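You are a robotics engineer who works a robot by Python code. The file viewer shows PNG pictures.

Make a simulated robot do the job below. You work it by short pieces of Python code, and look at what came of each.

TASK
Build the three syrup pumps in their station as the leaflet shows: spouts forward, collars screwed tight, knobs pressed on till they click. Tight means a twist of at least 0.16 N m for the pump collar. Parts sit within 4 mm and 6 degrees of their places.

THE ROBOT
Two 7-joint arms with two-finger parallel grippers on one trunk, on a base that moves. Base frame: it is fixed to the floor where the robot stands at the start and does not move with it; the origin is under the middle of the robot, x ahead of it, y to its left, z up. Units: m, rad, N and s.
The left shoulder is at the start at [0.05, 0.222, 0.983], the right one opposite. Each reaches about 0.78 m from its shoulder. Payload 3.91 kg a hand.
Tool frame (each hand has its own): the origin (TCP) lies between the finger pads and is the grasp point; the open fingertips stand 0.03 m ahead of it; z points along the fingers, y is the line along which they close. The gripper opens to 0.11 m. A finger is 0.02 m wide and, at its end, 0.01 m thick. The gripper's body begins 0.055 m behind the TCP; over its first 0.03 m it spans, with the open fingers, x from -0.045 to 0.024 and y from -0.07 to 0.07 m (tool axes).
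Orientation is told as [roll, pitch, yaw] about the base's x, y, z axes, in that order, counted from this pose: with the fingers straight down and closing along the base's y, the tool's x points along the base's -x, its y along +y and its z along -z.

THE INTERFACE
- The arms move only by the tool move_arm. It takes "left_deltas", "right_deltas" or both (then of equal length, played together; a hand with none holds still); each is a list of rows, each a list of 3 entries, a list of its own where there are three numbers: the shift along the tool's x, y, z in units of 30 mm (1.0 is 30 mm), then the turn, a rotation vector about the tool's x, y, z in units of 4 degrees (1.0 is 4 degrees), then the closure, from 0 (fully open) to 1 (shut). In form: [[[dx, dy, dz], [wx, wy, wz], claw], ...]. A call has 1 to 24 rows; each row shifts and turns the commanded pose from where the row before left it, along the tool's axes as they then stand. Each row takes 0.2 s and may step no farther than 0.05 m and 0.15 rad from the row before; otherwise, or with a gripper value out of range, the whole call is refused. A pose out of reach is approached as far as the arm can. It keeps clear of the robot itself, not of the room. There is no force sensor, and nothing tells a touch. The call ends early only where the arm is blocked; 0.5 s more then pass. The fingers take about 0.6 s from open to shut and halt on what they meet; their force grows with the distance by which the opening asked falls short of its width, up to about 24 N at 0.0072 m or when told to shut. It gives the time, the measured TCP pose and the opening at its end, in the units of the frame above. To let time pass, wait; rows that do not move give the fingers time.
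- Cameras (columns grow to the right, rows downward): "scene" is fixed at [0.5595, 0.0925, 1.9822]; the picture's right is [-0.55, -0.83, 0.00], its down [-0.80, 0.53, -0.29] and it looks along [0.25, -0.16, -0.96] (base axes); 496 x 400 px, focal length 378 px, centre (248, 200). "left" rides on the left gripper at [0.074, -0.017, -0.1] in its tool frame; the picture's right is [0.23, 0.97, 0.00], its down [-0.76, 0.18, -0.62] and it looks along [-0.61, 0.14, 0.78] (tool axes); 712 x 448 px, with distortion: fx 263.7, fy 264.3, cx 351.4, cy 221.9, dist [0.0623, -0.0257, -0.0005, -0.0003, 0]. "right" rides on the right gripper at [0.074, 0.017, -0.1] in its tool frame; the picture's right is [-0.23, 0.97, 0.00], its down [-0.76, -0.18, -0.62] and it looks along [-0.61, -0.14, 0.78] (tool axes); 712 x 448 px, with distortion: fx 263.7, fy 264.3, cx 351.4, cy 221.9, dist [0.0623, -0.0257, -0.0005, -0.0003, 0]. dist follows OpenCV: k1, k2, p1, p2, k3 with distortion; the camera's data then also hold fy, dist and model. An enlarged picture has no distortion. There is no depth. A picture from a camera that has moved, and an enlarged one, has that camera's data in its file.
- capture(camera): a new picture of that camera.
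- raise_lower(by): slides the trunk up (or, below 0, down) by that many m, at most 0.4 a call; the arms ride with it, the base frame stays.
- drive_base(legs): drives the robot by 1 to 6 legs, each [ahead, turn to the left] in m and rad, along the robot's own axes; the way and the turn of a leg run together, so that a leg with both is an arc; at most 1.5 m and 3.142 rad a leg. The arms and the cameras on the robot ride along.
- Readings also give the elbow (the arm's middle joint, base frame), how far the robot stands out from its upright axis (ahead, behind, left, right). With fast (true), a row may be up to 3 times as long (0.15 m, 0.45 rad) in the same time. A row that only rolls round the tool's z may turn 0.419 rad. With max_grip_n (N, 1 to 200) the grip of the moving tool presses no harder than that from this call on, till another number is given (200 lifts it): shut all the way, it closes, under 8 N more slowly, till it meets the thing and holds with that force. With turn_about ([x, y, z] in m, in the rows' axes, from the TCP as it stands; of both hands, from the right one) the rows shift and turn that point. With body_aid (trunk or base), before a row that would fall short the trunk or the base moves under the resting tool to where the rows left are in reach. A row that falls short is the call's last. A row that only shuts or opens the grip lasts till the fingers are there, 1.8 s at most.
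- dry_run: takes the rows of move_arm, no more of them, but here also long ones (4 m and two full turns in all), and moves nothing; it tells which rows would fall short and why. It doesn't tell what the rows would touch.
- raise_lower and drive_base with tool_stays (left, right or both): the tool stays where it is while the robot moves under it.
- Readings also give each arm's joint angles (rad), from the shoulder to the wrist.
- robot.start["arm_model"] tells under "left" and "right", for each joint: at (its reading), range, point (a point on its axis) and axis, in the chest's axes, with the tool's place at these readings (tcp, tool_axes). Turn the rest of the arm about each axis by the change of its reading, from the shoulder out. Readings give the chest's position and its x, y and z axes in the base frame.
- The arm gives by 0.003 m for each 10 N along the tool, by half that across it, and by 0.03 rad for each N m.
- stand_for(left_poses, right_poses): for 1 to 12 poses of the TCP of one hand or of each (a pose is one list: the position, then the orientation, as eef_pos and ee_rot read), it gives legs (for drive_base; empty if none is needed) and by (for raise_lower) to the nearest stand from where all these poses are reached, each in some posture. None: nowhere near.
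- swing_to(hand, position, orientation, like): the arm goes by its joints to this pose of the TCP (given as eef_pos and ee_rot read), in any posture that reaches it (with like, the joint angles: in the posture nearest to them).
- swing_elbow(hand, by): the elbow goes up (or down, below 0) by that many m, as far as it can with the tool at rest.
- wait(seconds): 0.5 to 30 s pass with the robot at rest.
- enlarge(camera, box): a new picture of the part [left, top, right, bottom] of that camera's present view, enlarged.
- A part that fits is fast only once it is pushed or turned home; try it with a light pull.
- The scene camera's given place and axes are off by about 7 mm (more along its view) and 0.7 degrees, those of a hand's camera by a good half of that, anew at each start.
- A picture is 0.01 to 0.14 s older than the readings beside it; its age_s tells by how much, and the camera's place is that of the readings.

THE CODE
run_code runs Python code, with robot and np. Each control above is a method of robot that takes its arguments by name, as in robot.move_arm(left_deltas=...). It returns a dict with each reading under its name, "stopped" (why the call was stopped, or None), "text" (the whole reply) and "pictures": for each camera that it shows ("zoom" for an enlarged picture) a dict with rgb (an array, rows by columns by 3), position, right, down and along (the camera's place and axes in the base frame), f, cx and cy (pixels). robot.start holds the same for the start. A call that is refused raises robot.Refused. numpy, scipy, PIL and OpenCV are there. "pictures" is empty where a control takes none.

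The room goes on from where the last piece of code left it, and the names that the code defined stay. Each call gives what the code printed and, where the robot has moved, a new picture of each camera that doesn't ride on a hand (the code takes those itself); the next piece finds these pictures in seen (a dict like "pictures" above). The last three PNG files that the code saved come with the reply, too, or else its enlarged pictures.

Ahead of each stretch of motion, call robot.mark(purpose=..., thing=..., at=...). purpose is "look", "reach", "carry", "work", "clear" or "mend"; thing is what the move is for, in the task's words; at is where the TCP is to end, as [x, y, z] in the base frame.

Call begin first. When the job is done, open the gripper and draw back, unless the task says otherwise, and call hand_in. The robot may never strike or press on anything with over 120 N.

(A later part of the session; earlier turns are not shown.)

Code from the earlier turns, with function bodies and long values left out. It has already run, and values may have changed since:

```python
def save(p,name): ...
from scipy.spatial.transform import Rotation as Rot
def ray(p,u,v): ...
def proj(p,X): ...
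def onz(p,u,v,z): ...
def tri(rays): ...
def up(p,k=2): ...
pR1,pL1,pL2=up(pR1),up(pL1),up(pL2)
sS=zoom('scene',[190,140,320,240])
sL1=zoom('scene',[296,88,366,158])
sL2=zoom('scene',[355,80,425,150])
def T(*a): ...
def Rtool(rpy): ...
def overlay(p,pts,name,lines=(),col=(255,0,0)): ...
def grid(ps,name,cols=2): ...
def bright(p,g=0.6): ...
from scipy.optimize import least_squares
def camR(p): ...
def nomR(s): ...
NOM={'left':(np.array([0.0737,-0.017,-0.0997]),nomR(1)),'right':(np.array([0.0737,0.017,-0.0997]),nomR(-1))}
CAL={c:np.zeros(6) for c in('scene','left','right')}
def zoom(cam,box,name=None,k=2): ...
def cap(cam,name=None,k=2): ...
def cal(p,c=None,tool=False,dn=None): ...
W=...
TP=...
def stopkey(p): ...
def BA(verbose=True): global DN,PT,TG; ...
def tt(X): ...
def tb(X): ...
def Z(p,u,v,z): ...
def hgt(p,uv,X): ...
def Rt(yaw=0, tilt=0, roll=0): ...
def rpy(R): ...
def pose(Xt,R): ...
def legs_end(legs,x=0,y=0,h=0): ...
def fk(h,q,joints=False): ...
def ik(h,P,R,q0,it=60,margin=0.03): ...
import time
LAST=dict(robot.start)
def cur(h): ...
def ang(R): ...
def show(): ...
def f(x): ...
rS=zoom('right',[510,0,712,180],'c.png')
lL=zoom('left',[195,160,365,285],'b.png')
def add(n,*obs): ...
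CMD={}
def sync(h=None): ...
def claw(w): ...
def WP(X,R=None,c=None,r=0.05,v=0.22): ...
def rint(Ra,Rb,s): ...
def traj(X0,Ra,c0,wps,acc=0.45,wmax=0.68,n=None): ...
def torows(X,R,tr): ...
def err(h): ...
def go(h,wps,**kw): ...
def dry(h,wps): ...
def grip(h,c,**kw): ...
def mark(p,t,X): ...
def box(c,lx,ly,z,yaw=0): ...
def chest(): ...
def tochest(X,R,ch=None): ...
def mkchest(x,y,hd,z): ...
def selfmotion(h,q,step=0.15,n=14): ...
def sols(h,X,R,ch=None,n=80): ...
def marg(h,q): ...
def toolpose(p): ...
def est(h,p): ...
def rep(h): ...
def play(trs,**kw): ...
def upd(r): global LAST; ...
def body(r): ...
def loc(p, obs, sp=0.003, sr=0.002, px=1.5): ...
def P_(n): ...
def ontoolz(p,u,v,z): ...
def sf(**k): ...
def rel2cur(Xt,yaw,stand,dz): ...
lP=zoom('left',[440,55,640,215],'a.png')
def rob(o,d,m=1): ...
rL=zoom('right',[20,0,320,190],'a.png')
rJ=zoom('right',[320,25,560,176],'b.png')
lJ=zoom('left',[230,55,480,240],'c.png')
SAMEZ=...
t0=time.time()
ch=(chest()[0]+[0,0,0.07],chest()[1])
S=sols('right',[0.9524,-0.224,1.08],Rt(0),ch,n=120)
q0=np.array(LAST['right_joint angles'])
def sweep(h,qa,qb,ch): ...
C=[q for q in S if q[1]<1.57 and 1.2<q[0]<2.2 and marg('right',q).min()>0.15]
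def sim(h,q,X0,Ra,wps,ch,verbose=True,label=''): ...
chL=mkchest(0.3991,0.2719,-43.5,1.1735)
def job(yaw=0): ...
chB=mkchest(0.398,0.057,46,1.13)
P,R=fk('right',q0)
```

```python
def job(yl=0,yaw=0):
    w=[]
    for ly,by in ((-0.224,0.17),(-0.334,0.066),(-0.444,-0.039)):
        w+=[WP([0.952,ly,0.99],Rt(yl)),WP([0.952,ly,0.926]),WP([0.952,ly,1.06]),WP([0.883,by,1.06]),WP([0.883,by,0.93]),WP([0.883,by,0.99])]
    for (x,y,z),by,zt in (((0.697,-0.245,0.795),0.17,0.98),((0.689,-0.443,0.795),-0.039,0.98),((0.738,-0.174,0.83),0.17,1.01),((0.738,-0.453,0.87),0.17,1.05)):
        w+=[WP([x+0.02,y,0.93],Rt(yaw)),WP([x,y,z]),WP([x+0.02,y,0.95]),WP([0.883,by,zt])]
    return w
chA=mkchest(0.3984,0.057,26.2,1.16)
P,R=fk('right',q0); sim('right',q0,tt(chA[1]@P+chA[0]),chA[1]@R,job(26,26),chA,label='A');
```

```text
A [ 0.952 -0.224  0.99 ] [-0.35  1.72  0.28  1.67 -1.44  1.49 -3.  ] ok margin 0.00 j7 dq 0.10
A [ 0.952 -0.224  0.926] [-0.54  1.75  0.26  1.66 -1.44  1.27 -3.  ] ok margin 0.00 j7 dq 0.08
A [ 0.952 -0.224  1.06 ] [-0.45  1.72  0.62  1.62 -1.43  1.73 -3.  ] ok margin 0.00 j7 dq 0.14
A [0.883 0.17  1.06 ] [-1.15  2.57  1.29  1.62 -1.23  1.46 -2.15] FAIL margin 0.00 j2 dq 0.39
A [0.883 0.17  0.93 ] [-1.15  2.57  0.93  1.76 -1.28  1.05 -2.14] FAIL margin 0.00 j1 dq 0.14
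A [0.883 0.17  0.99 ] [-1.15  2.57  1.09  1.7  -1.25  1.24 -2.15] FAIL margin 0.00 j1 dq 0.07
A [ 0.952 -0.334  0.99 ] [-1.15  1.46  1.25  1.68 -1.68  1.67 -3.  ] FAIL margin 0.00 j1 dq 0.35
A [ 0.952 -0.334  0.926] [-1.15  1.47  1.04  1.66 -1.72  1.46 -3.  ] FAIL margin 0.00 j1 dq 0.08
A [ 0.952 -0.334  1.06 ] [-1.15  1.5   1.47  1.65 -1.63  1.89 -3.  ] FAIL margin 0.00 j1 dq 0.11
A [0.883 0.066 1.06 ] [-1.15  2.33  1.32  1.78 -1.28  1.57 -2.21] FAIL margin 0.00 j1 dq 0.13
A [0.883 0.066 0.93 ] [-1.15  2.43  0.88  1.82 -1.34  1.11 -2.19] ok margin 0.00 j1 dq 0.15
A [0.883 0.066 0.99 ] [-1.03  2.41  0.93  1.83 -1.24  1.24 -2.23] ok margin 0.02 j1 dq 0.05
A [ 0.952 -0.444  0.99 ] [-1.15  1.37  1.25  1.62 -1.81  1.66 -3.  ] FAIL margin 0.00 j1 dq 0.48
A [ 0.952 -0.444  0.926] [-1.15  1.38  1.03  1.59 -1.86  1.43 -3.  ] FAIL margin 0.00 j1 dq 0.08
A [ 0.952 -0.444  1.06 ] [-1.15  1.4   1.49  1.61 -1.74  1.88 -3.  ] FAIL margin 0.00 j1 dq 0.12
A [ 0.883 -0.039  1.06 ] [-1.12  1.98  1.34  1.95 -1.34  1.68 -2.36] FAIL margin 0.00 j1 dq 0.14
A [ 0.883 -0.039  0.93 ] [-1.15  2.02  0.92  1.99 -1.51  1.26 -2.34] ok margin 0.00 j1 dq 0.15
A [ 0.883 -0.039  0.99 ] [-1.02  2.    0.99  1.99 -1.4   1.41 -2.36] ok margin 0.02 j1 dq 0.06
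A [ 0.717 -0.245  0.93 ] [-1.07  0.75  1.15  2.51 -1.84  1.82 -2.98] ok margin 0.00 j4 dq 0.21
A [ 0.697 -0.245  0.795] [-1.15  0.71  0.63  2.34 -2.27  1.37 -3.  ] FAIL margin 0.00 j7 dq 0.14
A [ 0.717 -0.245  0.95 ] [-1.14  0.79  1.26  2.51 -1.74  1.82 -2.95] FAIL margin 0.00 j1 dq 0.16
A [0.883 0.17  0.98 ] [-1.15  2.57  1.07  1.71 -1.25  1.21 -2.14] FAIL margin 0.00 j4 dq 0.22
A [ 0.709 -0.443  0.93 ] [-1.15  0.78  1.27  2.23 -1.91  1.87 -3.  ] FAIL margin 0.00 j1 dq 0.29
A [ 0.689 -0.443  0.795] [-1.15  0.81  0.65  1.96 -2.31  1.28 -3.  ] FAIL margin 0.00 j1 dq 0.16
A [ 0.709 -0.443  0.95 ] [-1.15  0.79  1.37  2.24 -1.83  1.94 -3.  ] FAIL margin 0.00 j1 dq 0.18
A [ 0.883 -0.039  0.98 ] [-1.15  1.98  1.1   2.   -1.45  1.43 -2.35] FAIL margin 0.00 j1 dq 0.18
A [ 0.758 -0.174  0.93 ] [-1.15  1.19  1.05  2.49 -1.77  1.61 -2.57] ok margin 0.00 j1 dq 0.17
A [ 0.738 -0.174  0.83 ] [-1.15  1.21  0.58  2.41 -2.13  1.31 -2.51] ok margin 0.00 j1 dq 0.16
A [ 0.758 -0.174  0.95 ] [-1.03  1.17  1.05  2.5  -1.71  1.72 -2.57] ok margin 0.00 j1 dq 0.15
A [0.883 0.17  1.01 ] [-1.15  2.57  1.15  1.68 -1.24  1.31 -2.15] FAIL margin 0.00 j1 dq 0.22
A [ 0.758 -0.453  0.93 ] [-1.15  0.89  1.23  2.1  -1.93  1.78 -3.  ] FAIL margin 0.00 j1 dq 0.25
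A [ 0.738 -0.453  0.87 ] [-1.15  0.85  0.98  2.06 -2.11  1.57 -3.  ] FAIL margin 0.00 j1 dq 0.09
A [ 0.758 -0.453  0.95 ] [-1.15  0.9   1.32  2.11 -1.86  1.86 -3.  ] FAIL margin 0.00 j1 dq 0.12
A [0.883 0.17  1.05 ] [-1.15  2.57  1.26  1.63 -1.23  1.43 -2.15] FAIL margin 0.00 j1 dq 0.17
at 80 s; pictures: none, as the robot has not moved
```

```python
for yaw,g in ((45,[1.55,1.4,-1.55,1.7,-1.6,1.6,-2.2]),(0,[1.55,1.4,-1.55,1.7,1.55,-1.6,0.2])):
    P,Rr=tochest([0.952,-0.224,1.02],Rt(yaw),chA); q,ok=ik('right',P,Rr,g); print(yaw,ok,np.round(q,2)); print(np.round(sweep('right',q0,q,chA),2))
    sim('right',q,np.array([0.952,-0.224,1.02]),Rt(yaw),job(yaw,yaw),chA,label=str(yaw))
```

```text
45 False [ 2.22  1.49 -2.1   1.86 -1.57  1.69 -2.97]
[[ 0.84 -0.09  1.29  0.84 -0.09  1.48  0.67 -0.29  1.36]
 [ 0.85 -0.17  1.28  0.84 -0.18  1.47  0.63 -0.34  1.34]
 [ 0.86 -0.24  1.24  0.84 -0.26  1.43  0.61 -0.37  1.3 ]
 [ 0.86 -0.28  1.18  0.85 -0.31  1.37  0.6  -0.4   1.26]
 [ 0.87 -0.28  1.12  0.87 -0.32  1.31  0.61 -0.41  1.21]
 [ 0.88 -0.27  1.07  0.89 -0.3   1.26  0.63 -0.4   1.18]
 [ 0.9  -0.23  1.04  0.91 -0.26  1.23  0.66 -0.39  1.16]
 [ 0.91 -0.2   1.02  0.92 -0.22  1.21  0.69 -0.38  1.16]
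 [ 0.93 -0.19  1.02  0.92 -0.17  1.21  0.71 -0.37  1.18]]
45 [ 0.952 -0.224  0.99 ] [ 2.55  1.47 -2.57  1.85 -1.58  1.55 -3.  ] FAIL margin 0.00 j7 dq 0.30
45 [ 0.952 -0.224  0.926] [ 2.33  1.45 -2.57  1.83 -1.65  1.33 -3.  ] FAIL margin 0.00 j3 dq 0.08
45 [ 0.952 -0.224  1.06 ] [ 1.32  1.46 -1.    1.81 -1.57  1.9  -3.  ] FAIL margin 0.00 j3 dq 0.87
45 [0.883 0.17  1.06 ] [ 1.47  0.43 -1.12  1.49 -1.7   1.97 -2.45] FAIL margin 0.00 j7 dq 0.12
45 [0.883 0.17  0.93 ] [ 1.24  0.47 -1.23  1.53 -1.87  1.74 -2.48] ok margin 0.06 j6 dq 0.08
45 [0.883 0.17  0.99 ] [ 1.34  0.46 -1.18  1.54 -1.79  1.85 -2.46] ok margin 0.16 j6 dq 0.04
45 [ 0.952 -0.334  0.99 ] [-1.15  1.48  1.21  1.86 -1.75  1.66 -3.  ] FAIL margin 0.00 j7 dq 3.77
45 [ 0.952 -0.334  0.926] [-1.15  1.5   0.96  1.82 -1.84  1.42 -3.  ] FAIL margin 0.00 j1 dq 0.09
45 [ 0.952 -0.334  1.06 ] [-1.15  1.51  1.46  1.84 -1.62  1.9  -3.  ] FAIL margin 0.00 j1 dq 0.13
45 [0.883 0.066 1.06 ] [-1.15  2.33  1.32  1.78 -1.28  1.57 -2.54] FAIL margin 0.00 j1 dq 0.12
45 [0.883 0.066 0.93 ] [-1.15  2.43  0.88  1.82 -1.34  1.11 -2.53] ok margin 0.00 j1 dq 0.15
45 [0.883 0.066 0.99 ] [-1.03  2.41  0.93  1.83 -1.24  1.24 -2.56] ok margin 0.02 j1 dq 0.05
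45 [ 0.952 -0.444  0.99 ] [-1.15  1.39  1.17  1.8  -1.89  1.63 -3.  ] FAIL margin 0.00 j1 dq 0.42
45 [ 0.952 -0.444  0.926] [-1.15  1.43  0.89  1.72 -2.    1.34 -3.  ] FAIL margin 0.00 j1 dq 0.10
45 [ 0.952 -0.444  1.06 ] [-1.15  1.41  1.46  1.8  -1.73  1.9  -3.  ] FAIL margin 0.00 j1 dq 0.15
45 [ 0.883 -0.039  1.06 ] [ 1.28  1.08 -0.89  1.95 -1.55  2.01 -2.65] FAIL margin 0.00 j1 dq 0.76
45 [ 0.883 -0.039  0.93 ] [ 1.    1.14 -1.02  1.99 -1.77  1.68 -2.7 ] ok margin 0.04 j6 dq 0.11
45 [ 0.883 -0.039  0.99 ] [ 1.12  1.13 -0.95  1.99 -1.66  1.83 -2.68] ok margin 0.18 j6 dq 0.05
45 [ 0.717 -0.245  0.93 ] [ 0.05  2.38 -1.02  2.51 -1.64  0.41 -3.  ] FAIL margin 0.00 j4 dq 0.64
45 [ 0.697 -0.245  0.795] [ 0.03  1.91 -1.24  2.34 -2.41  0.53 -2.45] FAIL margin 0.00 j4 dq 0.36
45 [ 0.717 -0.245  0.95 ] [-0.16  2.57 -0.98  2.51 -1.54  0.18 -3.  ] FAIL margin 0.00 j2 dq 0.46
45 [0.883 0.17  0.98 ] [ 1.34  0.47 -1.2   1.54 -1.79  1.82 -2.46] FAIL margin 0.00 j4 dq 0.92
45 [ 0.709 -0.443  0.93 ] [-0.16  2.41 -1.52  1.93 -2.86 -0.49 -2.11] FAIL margin 0.00 j7 dq 1.33
45 [ 0.689 -0.443  0.795] [-0.06  1.99 -1.57  1.8  -2.84 -0.2  -2.19] ok margin 0.00 j5 dq 0.11
45 [ 0.709 -0.443  0.95 ] [-0.17  2.47 -1.53  1.94 -2.86 -0.54 -2.11] ok margin 0.00 j5 dq 0.12
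45 [ 0.883 -0.039  0.98 ] [-0.53  2.57 -0.31  2.16 -2.86 -0.18 -1.19] FAIL margin 0.00 j2 dq 0.13
45 [ 0.758 -0.174  0.93 ] [-0.21  2.52 -0.59  2.49 -1.32  0.37 -2.94] FAIL margin 0.00 j2 dq 1.75
45 [ 0.738 -0.174  0.83 ] [-0.57  2.11 -0.46  2.41 -2.21  0.54 -2.23] ok margin 0.03 j4 dq 0.42
45 [ 0.758 -0.174  0.95 ] [-0.04  2.46 -0.61  2.5  -1.27  0.54 -3.  ] ok margin 0.00 j2 dq 0.51
45 [0.883 0.17  1.01 ] [-1.15  2.57  1.15  1.68 -1.24  1.31 -2.48] FAIL margin 0.00 j2 dq 0.30
45 [ 0.758 -0.453  0.93 ] [-1.15  0.99  1.11  2.24 -1.98  1.8  -3.  ] FAIL margin 0.00 j1 dq 0.28
45 [ 0.738 -0.453  0.87 ] [-1.15  0.99  0.76  2.12 -2.25  1.51 -3.  ] FAIL margin 0.00 j1 dq 0.13
45 [ 0.758 -0.453  0.95 ] [-1.15  0.99  1.24  2.26 -1.88  1.89 -3.  ] FAIL margin 0.00 j1 dq 0.17
45 [0.883 0.17  1.05 ] [-1.15  2.57  1.26  1.63 -1.23  1.43 -2.48] FAIL margin 0.00 j1 dq 0.17
0 True [ 1.64  1.51 -1.48  1.65  1.59 -1.73  0.6 ]
[[ 0.84 -0.09  1.29  0.84 -0.09  1.48  0.67 -0.29  1.36]
 [ 0.86 -0.06  1.31  0.85 -0.17  1.47  0.65 -0.33  1.34]
 [ 0.91 -0.07  1.38  0.86 -0.24  1.44  0.63 -0.36  1.31]
 [ 0.97 -0.14  1.43  0.87 -0.29  1.4   0.62 -0.38  1.27]
 [ 1.04 -0.24  1.41  0.88 -0.32  1.34  0.62 -0.4   1.24]
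 [ 1.09 -0.31  1.32  0.9  -0.32  1.3   0.64 -0.4   1.2 ]
 [ 1.09 -0.32  1.18  0.92 -0.3   1.25  0.66 -0.39  1.18]
 [ 1.04 -0.27  1.07  0.94 -0.27  1.23  0.68 -0.38  1.17]
 [ 0.95 -0.22  1.02  0.95 -0.22  1.21  0.71 -0.37  1.16]]
0 [ 0.952 -0.224  0.99 ] [ 1.59  1.52 -1.52  1.66  1.58 -1.63  0.6 ] ok margin 0.31 j6 dq 0.05
0 [ 0.952 -0.224  0.926] [ 1.48  1.51 -1.62  1.66  1.55 -1.43  0.6 ] ok margin 0.41 j6 dq 0.07
0 [ 0.952 -0.224  1.06 ] [ 1.71  1.48 -1.42  1.62  1.6  -1.85  0.6 ] ok margin 0.15 j6 dq 0.11
0 [0.883 0.17  1.06 ] [ 1.7   0.49 -1.46  1.49  1.67 -1.75  1.48] ok margin 0.16 j6 dq 0.12
0 [0.883 0.17  0.93 ] [ 1.49  0.5  -1.58  1.53  1.5  -1.52  1.49] ok margin 0.29 j6 dq 0.07
0 [0.883 0.17  0.99 ] [ 1.58  0.51 -1.53  1.54  1.58 -1.62  1.49] ok margin 0.38 j6 dq 0.04
0 [ 0.952 -0.334  0.99 ] [ 1.57  1.65 -1.51  1.46  1.56 -1.64  0.26] ok margin 0.37 j6 dq 0.14
0 [ 0.952 -0.334  0.926] [ 1.48  1.64 -1.63  1.45  1.6  -1.42  0.26] ok margin 0.41 j6 dq 0.08
0 [ 0.952 -0.334  1.06 ] [ 1.68  1.61 -1.37  1.41  1.52 -1.87  0.26] ok margin 0.13 j6 dq 0.12
0 [0.883 0.066 1.06 ] [ 1.67  0.82 -1.41  1.78  1.69 -1.79  1.43] ok margin 0.13 j6 dq 0.14
0 [0.883 0.066 0.93 ] [ 1.44  0.85 -1.54  1.82  1.47 -1.53  1.43] ok margin 0.25 j6 dq 0.08
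0 [0.883 0.066 0.99 ] [ 1.55  0.85 -1.48  1.83  1.58 -1.65  1.43] ok margin 0.36 j6 dq 0.04
0 [ 0.952 -0.444  0.99 ] [ 1.52  1.65 -1.46  1.08  1.54 -1.63 -0.12] ok margin 0.36 j6 dq 0.16
0 [ 0.952 -0.444  0.926] [ 1.43  1.64 -1.61  1.07  1.67 -1.41 -0.13] ok margin 0.41 j6 dq 0.08
0 [ 0.952 -0.444  1.06 ] [ 1.64  1.6  -1.28  1.02  1.37 -1.88 -0.15] ok margin 0.13 j6 dq 0.12
0 [ 0.883 -0.039  1.06 ] [ 1.63  1.16 -1.34  1.95  1.7  -1.83  1.27] ok margin 0.13 j6 dq 0.17
0 [ 0.883 -0.039  0.93 ] [ 1.38  1.19 -1.49  1.99  1.47 -1.52  1.25] ok margin 0.21 j6 dq 0.10
0 [ 0.883 -0.039  0.99 ] [ 1.5   1.19 -1.42  1.99  1.58 -1.66  1.26] ok margin 0.35 j6 dq 0.05
0 [ 0.717 -0.245  0.93 ] [ 1.33  2.26 -1.64  2.51  1.45 -1.3   0.72] ok margin 0.00 j4 dq 0.17
0 [ 0.697 -0.245  0.795] [ 1.31  2.   -2.23  2.34  0.93 -0.89  0.99] ok margin 0.00 j4 dq 0.15
0 [ 0.717 -0.245  0.95 ] [ 1.34  2.28 -1.55  2.51  1.54 -1.36  0.69] FAIL margin 0.00 j4 dq 0.17
0 [0.883 0.17  0.98 ] [ 1.48  0.5  -1.41  1.54  1.49 -1.69  1.49] FAIL margin 0.00 j4 dq 0.19
0 [ 0.709 -0.443  0.93 ] [ 1.32  2.46 -1.7   1.93  1.66 -1.24 -0.1 ] ok margin 0.10 j2 dq 0.18
0 [ 0.689 -0.443  0.795] [ 1.49  2.34 -2.18  1.8   1.46 -0.9  -0.06] ok margin 0.11 j2 dq 0.13
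0 [ 0.709 -0.443  0.95 ] [ 1.29  2.48 -1.63  1.94  1.7  -1.28 -0.11] ok margin 0.08 j2 dq 0.14
0 [ 0.883 -0.039  0.98 ] [ 1.26  1.17 -1.17  2.    1.51 -1.72  1.25] ok margin 0.10 j2 dq 0.18
0 [ 0.758 -0.174  0.93 ] [ 1.04  1.9  -1.32  2.49  1.47 -1.28  1.08] ok margin 0.03 j4 dq 0.15
0 [ 0.738 -0.174  0.83 ] [ 0.87  1.75 -1.61  2.41  1.06 -1.02  1.27] ok margin 0.03 j4 dq 0.14
0 [ 0.758 -0.174  0.95 ] [ 1.08  1.92 -1.27  2.5   1.54 -1.34  1.06] ok margin 0.02 j4 dq 0.16
0 [0.883 0.17  1.01 ] [ 1.4   0.46 -1.19  1.53  1.4  -1.86  1.48] ok margin 0.02 j4 dq 0.20
0 [ 0.758 -0.453  0.93 ] [ 1.1   2.29 -1.62  1.78  1.81 -1.12 -0.11] ok margin 0.14 j6 dq 0.18
0 [ 0.738 -0.453  0.87 ] [ 1.14  2.25 -1.83  1.78  1.75 -0.94 -0.1 ] ok margin 0.28 j2 dq 0.08
0 [ 0.758 -0.453  0.95 ] [ 1.09  2.32 -1.56  1.79  1.83 -1.17 -0.12] ok margin 0.25 j2 dq 0.10
0 [0.883 0.17  1.05 ] [ 1.42  0.42 -1.07  1.5   1.38 -1.99  1.47] ok margin 0.00 j6 dq 0.23
at 80 s; pictures: none, as the robot has not moved
```

```python
mark('reach','pump lid',[0.9524,-0.224,0.926])
body(robot.raise_lower(by=0.08))
P,Rr=tochest([0.9524,-0.224,1.02],Rt(0)); q,ok=ik('right',P,Rr,[1.68,1.5,-1.55,1.65,1.59,-1.7,0.6]); print(q,ok)
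ps=pose([0.9524,-0.224,1.02],Rt(0))
body(robot.swing_to(hand='right',position=ps[:3],orientation=ps[3:],like=[float(a) for a in q]))
r6=zoom('right',[160,0,560,260],'a.png'); print(toolpose(r6)[0],ang(toolpose(r6)[1]))
```

```text
left [0.7143 0.4512 1.1331] [  0.11 -39.82 -65.58] open 0.1083 q [ 1.52  0.98 -1.09  1.56  2.12 -1.6  -0.89] elbow [0.402  0.5704 1.1595]
right [ 0.8391 -0.0892  1.2918] [-0.06 -0.06 26.38] open 0.11 q [-0.12  2.3   0.68  1.58 -0.77  1.94 -2.67] elbow [ 0.673  -0.2927  1.3639]
t 81.6 base [0.3985 0.057 ] 26.2 chest z 1.1597
[ 1.6945  1.5102 -1.5381  1.6496  1.591  -1.7256  0.6018] True
left [0.7146 0.4521 1.1354] [  0.17 -39.82 -65.58] open 0.1083 q [ 1.51  0.98 -1.1   1.57  2.12 -1.59 -0.9 ] elbow [0.4027 0.5727 1.1614]
right [ 0.953  -0.222   1.0199] [0.06 0.23 0.14] open 0.11 q [ 1.04  1.49 -0.85  1.65  1.54 -1.77  0.6 ] elbow [ 0.708  -0.3681  1.1518]
t 87.6 base [0.3984 0.057 ] 26.2 chest z 1.1643
[ 0.9516 -0.222   1.0198] [0.0538 0.1728 0.142 ]
at 88 s; pictures: scene, a.png
```

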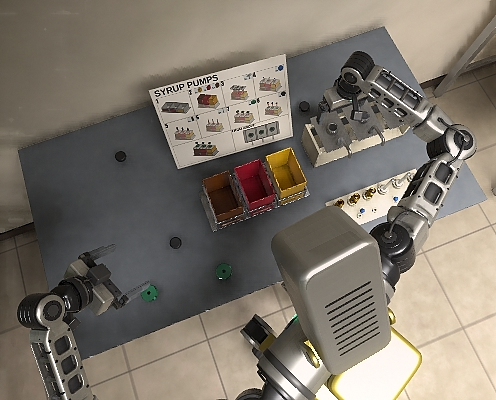

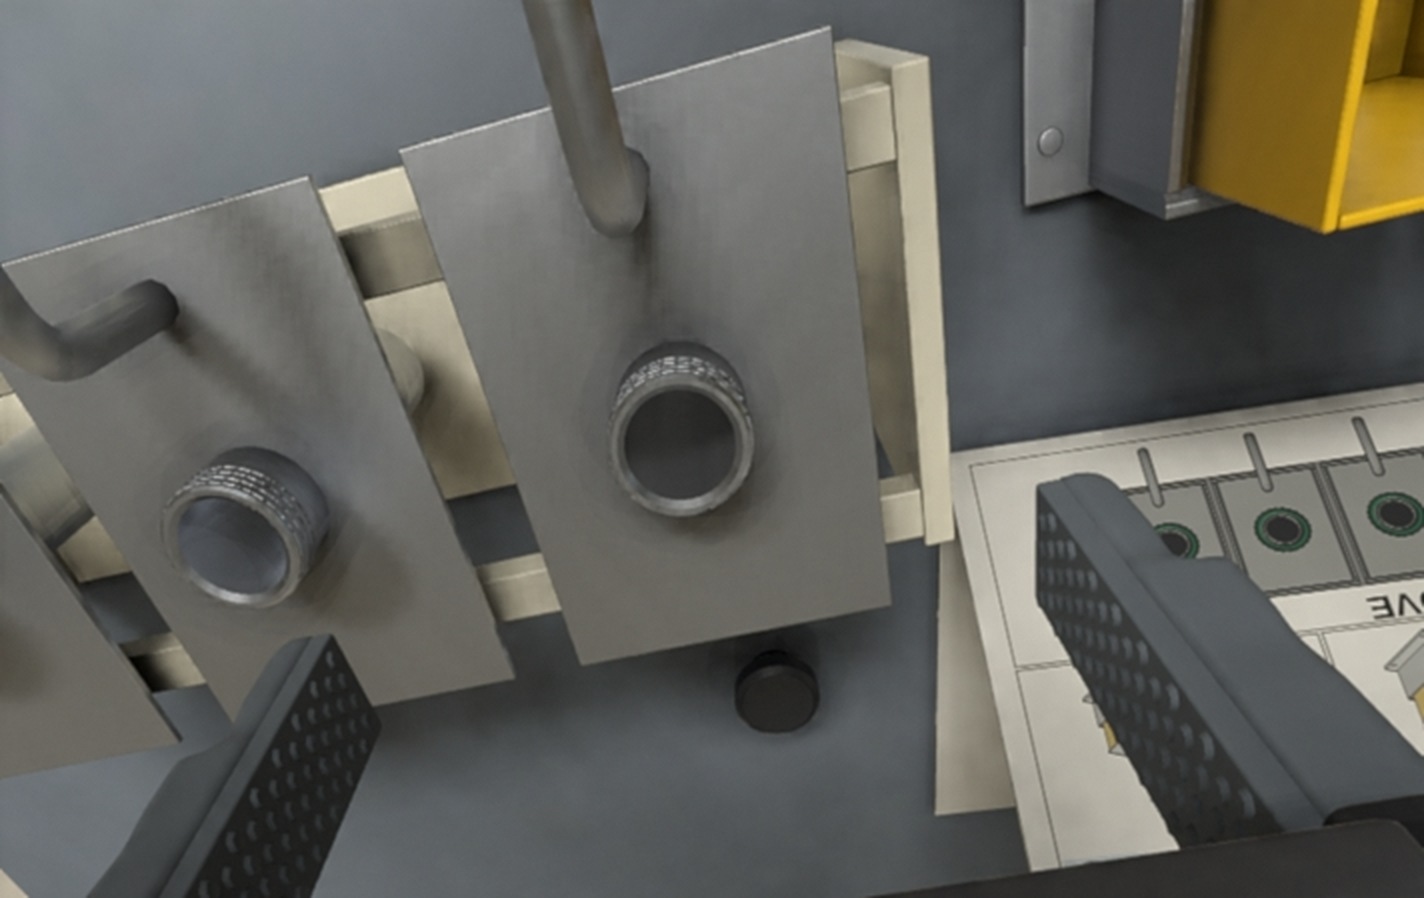

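```python
from scipy.sparse import lil_matrix
def BA(verbose=False,snoise=0.0008):
    global PT,TG,DN
    names=[n for n in W if len(W[n])>1]; ni={n:i for i,n in enumerate(names)}
    X0=[PT[n] if n in PT else tri([ray(cal(p),u,v) for p,u,v in W[n]])[0] for n in names]
    stops=sorted({stopkey(p) for n in names for p,_,_ in W[n] if p['cam']!='scene'}); si={s:i for i,s in enumerate(stops)}
    cams=['scene','left','right']; g0=np.array([0.01,0.055,0.03,0.024,0.025,-0.06,0.05])
    x0=np.concatenate([CAL[c] for c in cams]+[g0,np.zeros(6*len(stops)),np.concatenate(X0)]); ns=25+6*len(stops)
    O=[(n,p,u,v) for n in names for p,u,v in W[n]]
    def norm(p,u,v):
        o,d=ray(p,u,v); c=np.linalg.solve(np.stack([p['right'],p['down'],p['along']],1),d); return c[:2]/c[2]
    oi=np.array([ni[o[0]] for o in O]); oc=np.array([cams.index(o[1]['cam']) for o in O]); os_=np.array([si.get(stopkey(o[1]),-1) for o in O])
    oP=np.array([o[1]['position'] for o in O]); oR=np.array([camR(o[1]) for o in O]); oxy=np.array([norm(*o[1:]) for o in O])
    osg=np.array([(max(1.5,o[1]['f']*0.0008) if o[1]['cam']!='scene' else 1.5)/o[1]['f'] for o in O])
    tc=np.array([cams.index(t[3]['cam']) for t in TP]); tP=np.array([NOM[t[3]['cam']][0] for t in TP]); tR=np.array([NOM[t[3]['cam']][1] for t in TP]); txy=np.array([norm(*t[3:6]) for t in TP])
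    tsg=np.array([(2.5 if t[0]=='tip' else 1.0)/t[3]['f'] for t in TP]); SZ=np.array([(ni[a],ni[b]) for a,b in SAMEZ if a in ni and b in ni])
    def pr(P,R,C,X,xy,sg):
        R2=R@Rot.from_rotvec(C[:,3:]).as_matrix(); P2=P+np.einsum('nij,nj->ni',R,C[:,:3]); c=np.einsum('nji,nj->ni',R2,X-P2); return ((c[:,:2]/c[:,2:]-xy)/sg[:,None]).ravel()
    def res(x):
        C=x[:18].reshape(3,6); g=x[18:25]; D=np.vstack([x[25:ns].reshape(-1,6),np.zeros(6)]); P=x[ns:].reshape(-1,3)
        X=np.array([{'tip':[t[1]*g[0],t[2]*(g[1] if len(t)<7 else g[1]-0.055+t[6]/2),g[2]],'s1':[g[3],t[2]*g[4],g[5]],'s2':[g[3],t[2]*g[6],g[5]]}[t[0]] for t in TP])
        return np.concatenate([pr(oP+D[os_,:3],Rot.from_rotvec(D[os_,3:]).as_matrix()@oR,C[oc],P[oi],oxy,osg),pr(tP,tR,C[tc],X,txy,tsg),
            C[0]/[.007,.007,.012,.012,.012,.012],(C[1:]/[.003,.003,.004,.006,.006,.006]).ravel(),(g-g0)/[.0005,.0004,.0005,.003,.02,.01,.02],(D[:-1]/([snoise]*3+[.0008]*3)).ravel(),(P[SZ[:,0],2]-P[SZ[:,1],2])/0.0003])
    s=least_squares(res,x0,x_scale=0.001,loss='soft_l1',f_scale=2,max_nfev=25); x=s.x
    for i,c in enumerate(cams): CAL[c]=x[6*i:6*i+6].copy()
    TG=x[18:25]; DN={st_:x[25+6*i:31+6*i] for i,st_ in enumerate(stops)}; PT.update({n:x[ns+3*i:ns+3*i+3] for i,n in enumerate(names)})
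    sd=np.sqrt(np.diag(np.linalg.inv(s.jac.T@s.jac))); r=res(x); print('rms',np.sqrt(np.mean(r**2)),[(O[i][0],O[i][1]['cam']) for i in range(len(O)) if np.abs(r[2*i:2*i+2]).max()>2.5])
    for i,k in enumerate(cams): print(k,np.round(CAL[k]*1000,2),'sd',np.round(sd[6*i:6*i+6]*1000,1))
    print('tool',TG)
def fin(p): return cal(p,dn=DN.get(stopkey(p)))
add('lid1FL',(r6,830,29)); add('lid1FR',(r6,401,152)); add('lid1BL',(r6,890,604)); add('lid1BR',(r6,582,664)); add('neck1',(r6,681.5,444))
add('lid2FL',(r6,309,179)); add('lid2BL',(r6,513,679)); add('neck2',(r6,234,544)); add('lid3BL',(r6,177,741)); add('rackFLt',(r6,929,58)); add('rackBLt',(r6,953,541)); add('stBR',(r6,1026,204)); add('j3BR',(r6,1324,233)); add('knob3',(r6,776,699))
t0=time.time(); BA(); print(time.time()-t0, np.round(DN[stopkey(r6)]*1000,1))
for n in('neck1','neck2','neck3','lid1FL','lid1BR','j3FR','j3BL','j2FR','j2BL','j1FR','j1FL','stFL','tabFL'): print(n,P_(n))
q=fin(r6); z=P_('neck1')[2]; print('outer',np.linalg.norm(onz(q,609,444,z)-onz(q,754,444,z)),'inner',np.linalg.norm(onz(q,625,444,z)-onz(q,738,444,z)))
sim('right',LAST['right_joint angles'],*cur('right'),job()[1:12],chest());
```

```text
rms 0.6442837288755754 [('neck1', 'scene'), ('j3FL', 'left'), ('j2FL', 'left'), ('spout1', 'right')]
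scene [  0.91   6.45  -1.09  -6.6  -16.37  -4.74] sd [1.6 2.4 1.5 1.9 1.3 0.8]
left [ 0.53 -3.23 -0.47  0.01  0.96  6.48] sd [0.1 0.3 0.7 0.9 0.8 0.7]
right [  1.67   0.06  -1.61 -11.88  -4.19  -2.53] sd [0.1 0.3 0.7 1.1 0.9 0.7]
tool [ 0.0098  0.0555  0.0297  0.0228  0.0252 -0.0634  0.046 ]
2.4680304527282715 [ 0.  -1.1  0.1 -0.6 -0.2  0.1]
neck1 [ 0.952  -0.2232  0.9156]
neck2 [ 0.9518 -0.3328  0.9155]
neck3 [ 0.9519 -0.4431  0.9156]
lid1FL [ 0.8879 -0.1787  0.8914]
lid1BR [ 1.0168 -0.2682  0.8914]
j3FR [ 0.8208 -0.0819  0.8951]
j3BL [0.9453 0.0039 0.895 ]
j2FR [0.8197 0.0233 0.8951]
j2BL [0.9436 0.1088 0.8951]
j1FR [0.8196 0.1278 0.8951]
j1FL [0.8198 0.212  0.8952]
stFL [0.8112 0.2402 0.7638]
tabFL [0.5846 0.7882 0.7595]
outer 0.03208313957010386 inner 0.025002720977290678
 [ 0.952 -0.224  0.926] [ 0.87  1.5  -0.98  1.65  1.52 -1.47  0.59] ok margin 0.28 j6 dq 0.10
 [ 0.952 -0.224  1.06 ] [ 1.12  1.45 -0.79  1.62  1.54 -1.91  0.59] ok margin 0.10 j6 dq 0.12
 [0.883 0.17  1.06 ] [ 1.44  0.43 -1.09  1.5   1.42 -1.98  1.47] ok margin 0.00 j6 dq 0.12
 [0.883 0.17  0.93 ] [ 1.22  0.47 -1.21  1.53  1.25 -1.75  1.43] ok margin 0.05 j6 dq 0.08
 [0.883 0.17  0.99 ] [ 1.32  0.46 -1.15  1.54  1.33 -1.86  1.45] ok margin 0.15 j6 dq 0.04
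 [ 0.952 -0.334  0.99 ] [ 1.02  1.67 -1.03  1.46  1.62 -1.57  0.26] ok margin 0.14 j6 dq 0.14
 [ 0.952 -0.334  0.926] [ 0.93  1.65 -1.15  1.44  1.65 -1.36  0.26] ok margin 0.48 j6 dq 0.08
 [ 0.952 -0.334  1.06 ] [ 1.12  1.63 -0.87  1.41  1.55 -1.83  0.25] ok margin 0.18 j6 dq 0.12
 [0.883 0.066 1.06 ] [ 1.37  0.76 -1.02  1.79  1.51 -2.01  1.44] ok margin 0.00 j6 dq 0.14
 [0.883 0.066 0.93 ] [ 1.12  0.8  -1.13  1.82  1.3  -1.74  1.38] ok margin 0.03 j6 dq 0.09
 [0.883 0.066 0.99 ] [ 1.23  0.79 -1.08  1.83  1.4  -1.87  1.41] ok margin 0.14 j6 dq 0.05
at 88 s; pictures: none, as the robot has not moved
```

```python
upd(robot.swing_elbow(hand='right',by=0.02)); show()
CMD['right']=(np.array([0.9518,-0.2231,1.02]),Rt(0))
go('right',[WP([0.952,-0.2232,0.96],c=claw(0.05),r=0.01,v=0.12),WP([0.952,-0.2232,0.9265],v=0.06)])
r7=zoom('right',[160,0,560,260],'a.png'); print(toolpose(r7)[0],ang(toolpose(r7)[1]))
```

```text
left [0.7147 0.452  1.1355] [  0.17 -39.88 -65.63] open 0.1083 q [ 1.51  0.98 -1.1   1.57  2.12 -1.59 -0.9 ] elbow [0.4027 0.5727 1.1614]
right [ 0.9528 -0.2223  1.0199] [-0.06  0.11  0.26] open 0.11 q [ 1.03  1.49 -0.85  1.65  1.54 -1.76  0.6 ] elbow [ 0.7063 -0.3656  1.1545]
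t 89.1 base [0.3984 0.057 ] 26.2 chest z 1.1643
right [ 0.9496 -0.2237  0.9267] [-0.06  0.23  0.26] open 0.0497 | err mm [-2.4 -0.5  0.2] mrad [-1.   4.   4.5] q [ 0.85  1.5  -0.96  1.66  1.52 -1.47  0.6 ] t 90.7
[ 0.949  -0.2233  0.9266] [-0.0076  0.158   0.2507]
at 91 s; pictures: scene, a.png
```

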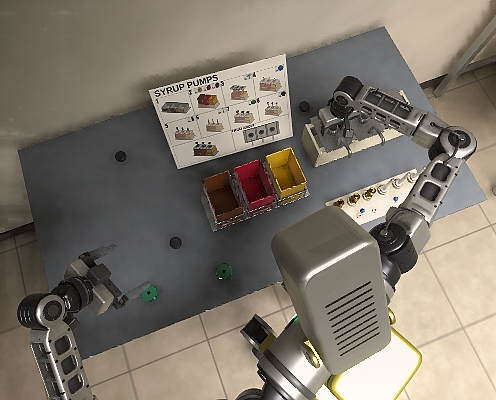

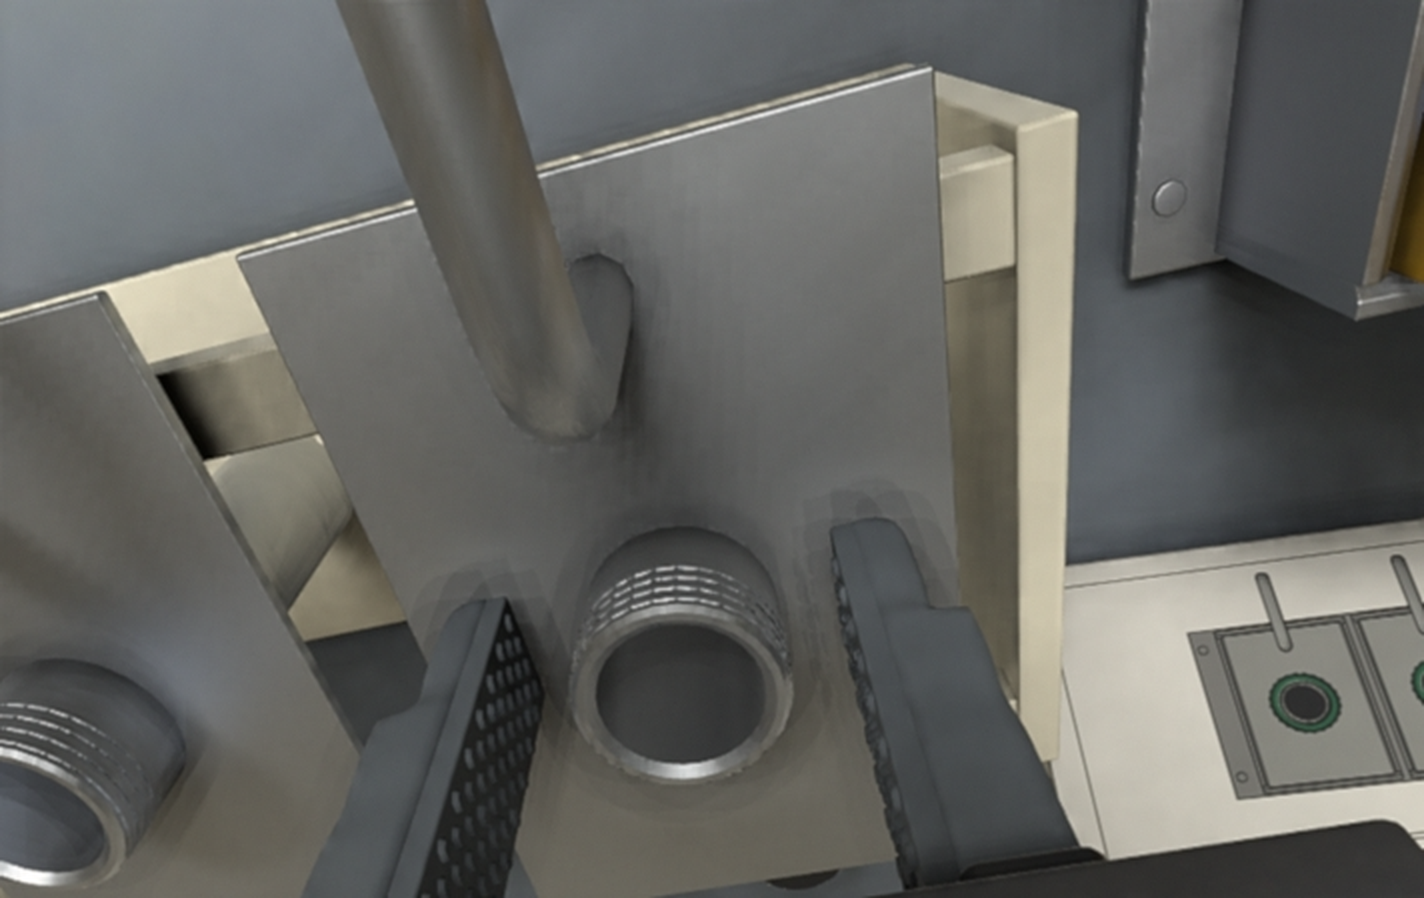

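```python
add('lid1FL',(r7,931,68)); add('lid1FR',(r7,238,258)); add('neck1',(r7,680,692)); add('lid2FL',(r7,104,294)); add('rackFLt',(r7,1077,113)); add('stBR',(r7,1129,279)); add('b3BR',(r7,1356,320))
TP+=[('tip',1,-1,r7,505,598,0.0497),('tip',1,1,r7,831,527,0.0497),('tip',-1,-1,r7,545,688,0.0497)]
BA(); print(np.round(DN[stopkey(r7)]*1000,1))
def truepose(p,dn=None):
    dn=DN.get(stopkey(p),np.zeros(6)) if dn is None else dn
    Pn,Rn=NOM[p['cam']]; R=Rot.from_rotvec(dn[3:]).as_matrix()@camR(p)@Rn.T; return tt(np.array(p['position'])+dn[:3]-R@Pn),R
X,R=truepose(r7); print(X,ang(R),P_('neck1'),P_('lid1FL'),P_('lid1FR')); print('neck in tool',R.T@tb(P_('neck1')-X))
```

```text
rms 0.6933921043676209 [('neck1', 'scene'), ('b3BR', 'right'), ('j3FL', 'left'), ('j2FL', 'left'), ('spout1', 'right')]
scene [  1.24   7.12  -1.31  -6.13 -16.65  -4.52] sd [1.6 2.4 1.4 1.9 1.3 0.8]
left [ 0.53 -3.22 -0.59  0.08  0.91  6.61] sd [0.1 0.3 0.6 0.9 0.8 0.7]
right [  1.68   0.09  -1.73 -11.66  -4.22  -2.66] sd [0.1 0.3 0.6 1.  0.9 0.7]
tool [ 0.0097  0.0556  0.0298  0.0228  0.0253 -0.0635  0.0461]
[ 0.6 -0.3 -0.  -0.2  0.4  0.7]
[ 0.9496 -0.2234  0.9265] [-0.0256  0.1754  0.2891] [ 0.9517 -0.2233  0.9154] [ 0.8876 -0.1787  0.8914] [ 0.8877 -0.268   0.8915]
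neck in tool [-0.0021  0.0001  0.0111]
at 91 s; pictures: none, as the robot has not moved
```

```python
X,R=CMD['right']
play({'right':[dict(X=X+[0.0015,0,0],R=R,c=claw(0.042)),dict(X=X+[0.002,0,0],R=R,c=claw(0.035)),dict(X=X+[0.002,0,0],R=R,c=1.0)]})
r8=zoom('right',[160,0,560,260],'a.png')
def circ(c,r,z,n=48): return [tb([c[0]+r*np.cos(a),c[1]+r*np.sin(a),z]) for a in np.linspace(0,2*np.pi,n+1)]
overlay(fin(pL1),[],'b.png',[circ([0.952,-0.2233],0.016,z) for z in(0.765,0.78,0.795)])
```

```text
right [ 0.954  -0.2237  0.9263] [-0.06  0.23  0.26] open 0.0319 | err mm [-0.  -0.5 -0.2] mrad [-1.   4.   4.5] q [ 0.85  1.49 -0.96  1.64  1.51 -1.47  0.59] t 92.2
at 92 s; pictures: scene, a.png, b.png
```

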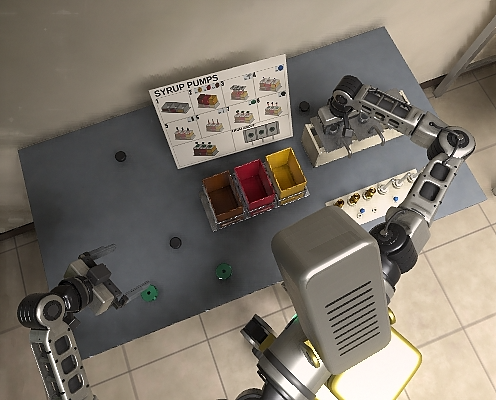

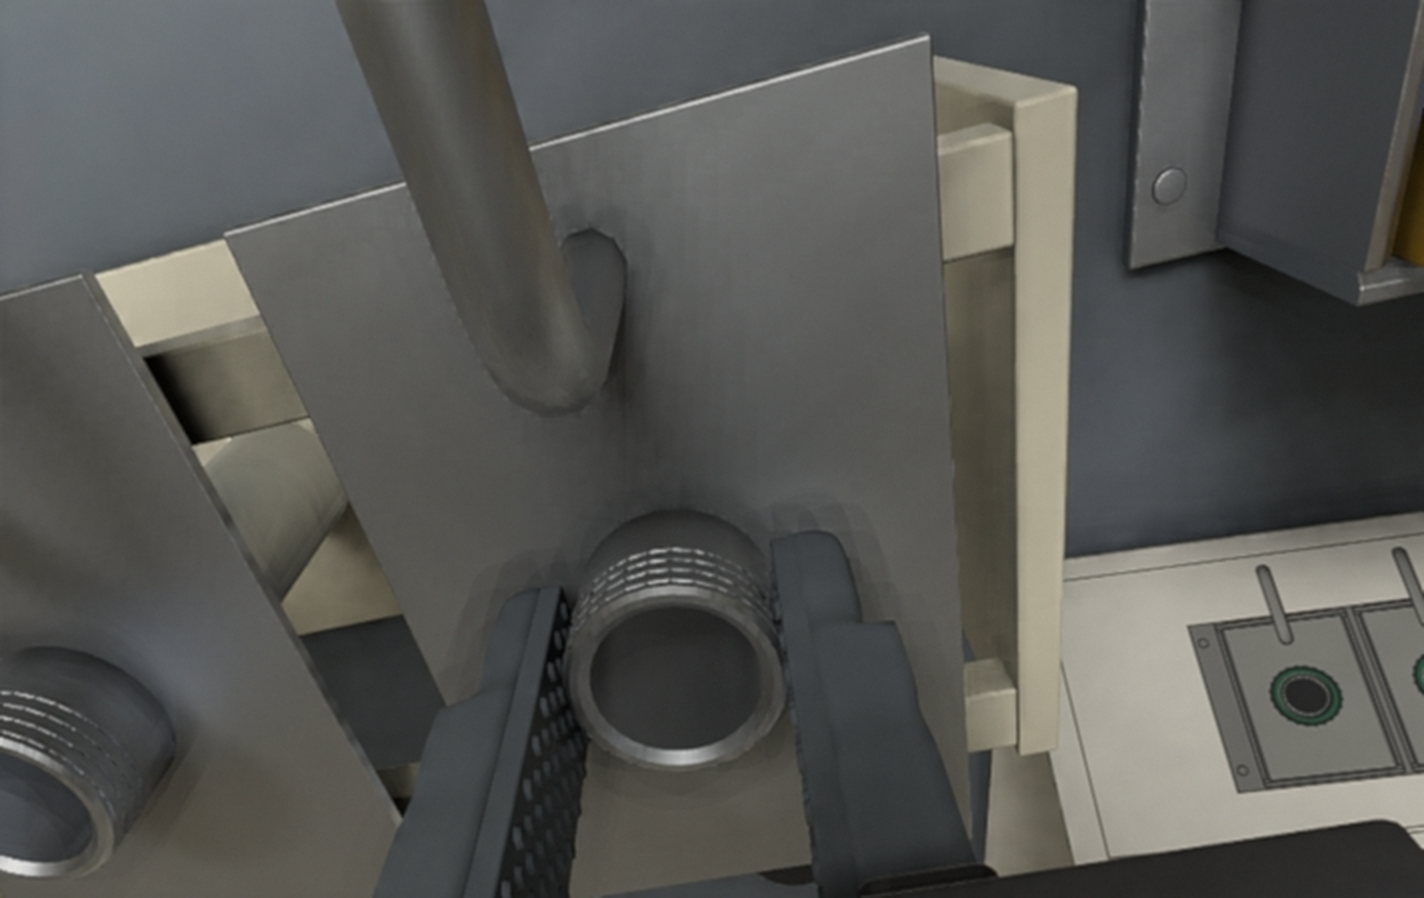

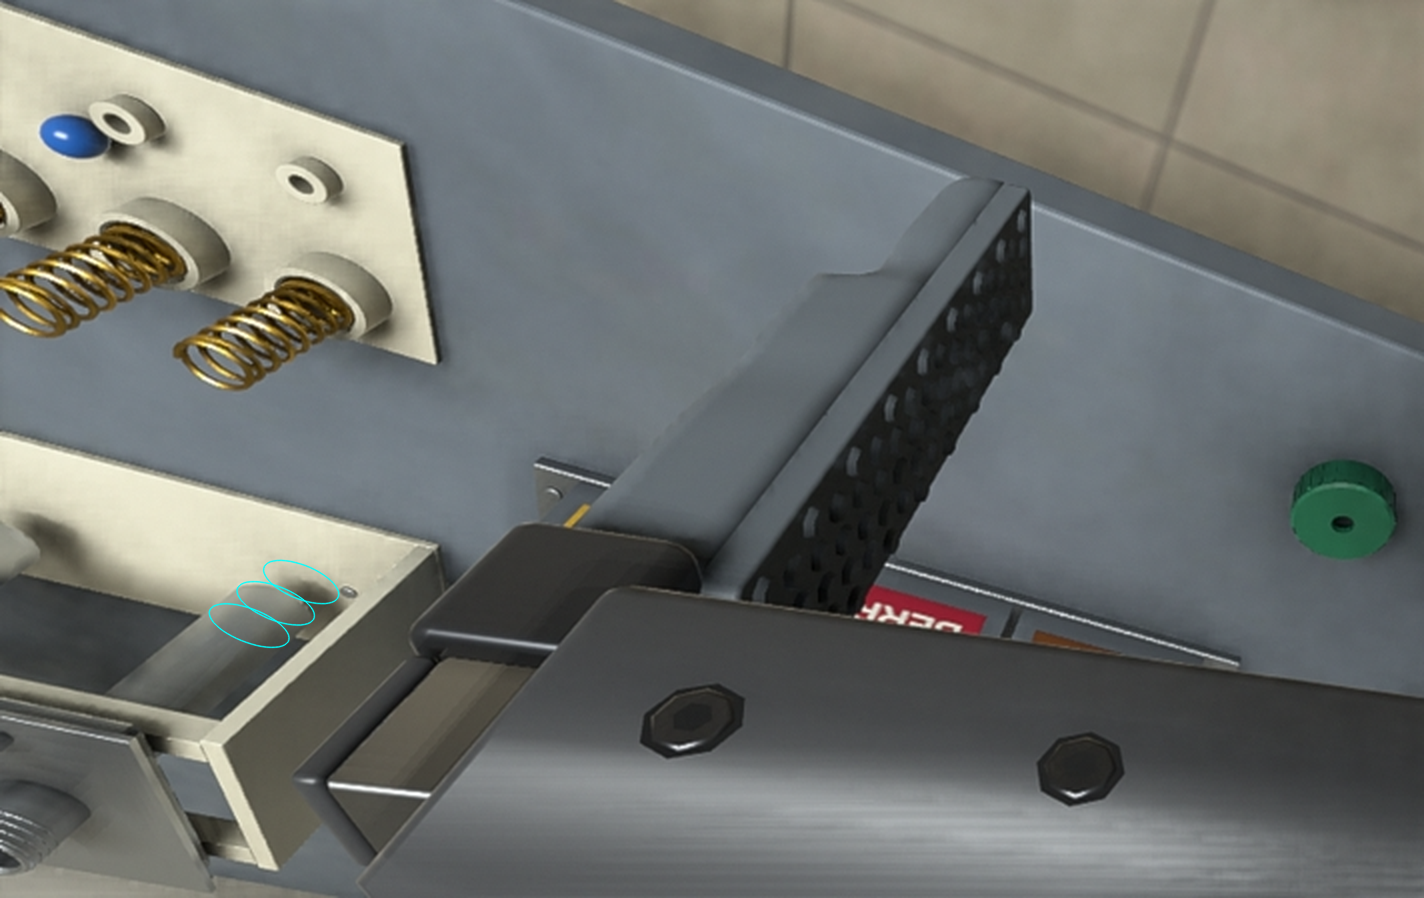

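```python
def loc(p,obs,sp=0.002,sr=0.0015,px=1.5,quiet=False):
    def res(x):
        q=cal(p,dn=x); return np.concatenate([((proj(q,np.array([PT[o[0]] if isinstance(o[0],str) else tb(o[0]) for o in obs]))-np.array([o[1:] for o in obs]))/px).ravel(),x[:3]/sp,x[3:]/sr])
    s=least_squares(res,np.zeros(6),x_scale=1e-3); DN[stopkey(p)]=s.x; X,R=truepose(p)
    if not quiet: print('loc',p['cam'],'TCP',X,np.round(ang(R),2),'shift mm',np.round(tt(s.x[:3])*1000,1),'mrad',np.round(tt(s.x[3:])*1000,1),'res px',np.round(s.fun[:-6]*px,1))
    return cal(p,dn=s.x)
q8=loc(r8,[('rackFLt',1077,88),('stBR',1130,268),('b3BR',1360,305),('lid2FL',84,275)])
print('neck in tool',ontoolz(r8,676,675,0.0111),ontoolz(r8,929,35,0.0351),ontoolz(r8,224,234,0.0351))
mark('carry','pump lid',[0.883,0.170,0.933])
X,R=CMD['right']
w=[WP([X[0],X[1],1.056],r=0.018,v=0.13),WP([0.883,0.170,1.056],r=0.025),WP([0.883,0.170,0.947],v=0.1)]
dry('right',w); go('right',w)
r9=zoom('right',[140,0,600,290],'a.png'); l9=zoom('left',[260,40,460,190],'b.png'); print(toolpose(r9)[0],ang(toolpose(r9)[1]))
```

```text
loc right TCP [ 0.9523 -0.2229  0.9253] [-0.11  0.23  0.31] shift mm [-0.2 -1.  -0.5] mrad [0.2 0.4 0.8] res px [-0.2  1.7  0.9  1.2  0.1 -3.1 -0.3 -0.3]
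neck in tool [0.0013 0.0002 0.0111] [0.0648 0.045  0.0351] [ 0.065  -0.0446  0.0351]
20 rows: every row is in reach
right [0.8824 0.1698 0.9468] [0.17 0.06 0.2 ] open 0.0319 | err mm [-0.6 -0.2 -0.2] mrad [3.  1.  3.5] q [ 1.44  0.51 -1.48  1.55  1.45 -1.59  1.48] t 96.6
[0.8807 0.1701 0.9461] [ 0.0803 -0.0446  0.1215]
at 97 s; pictures: scene, a.png, b.png
```

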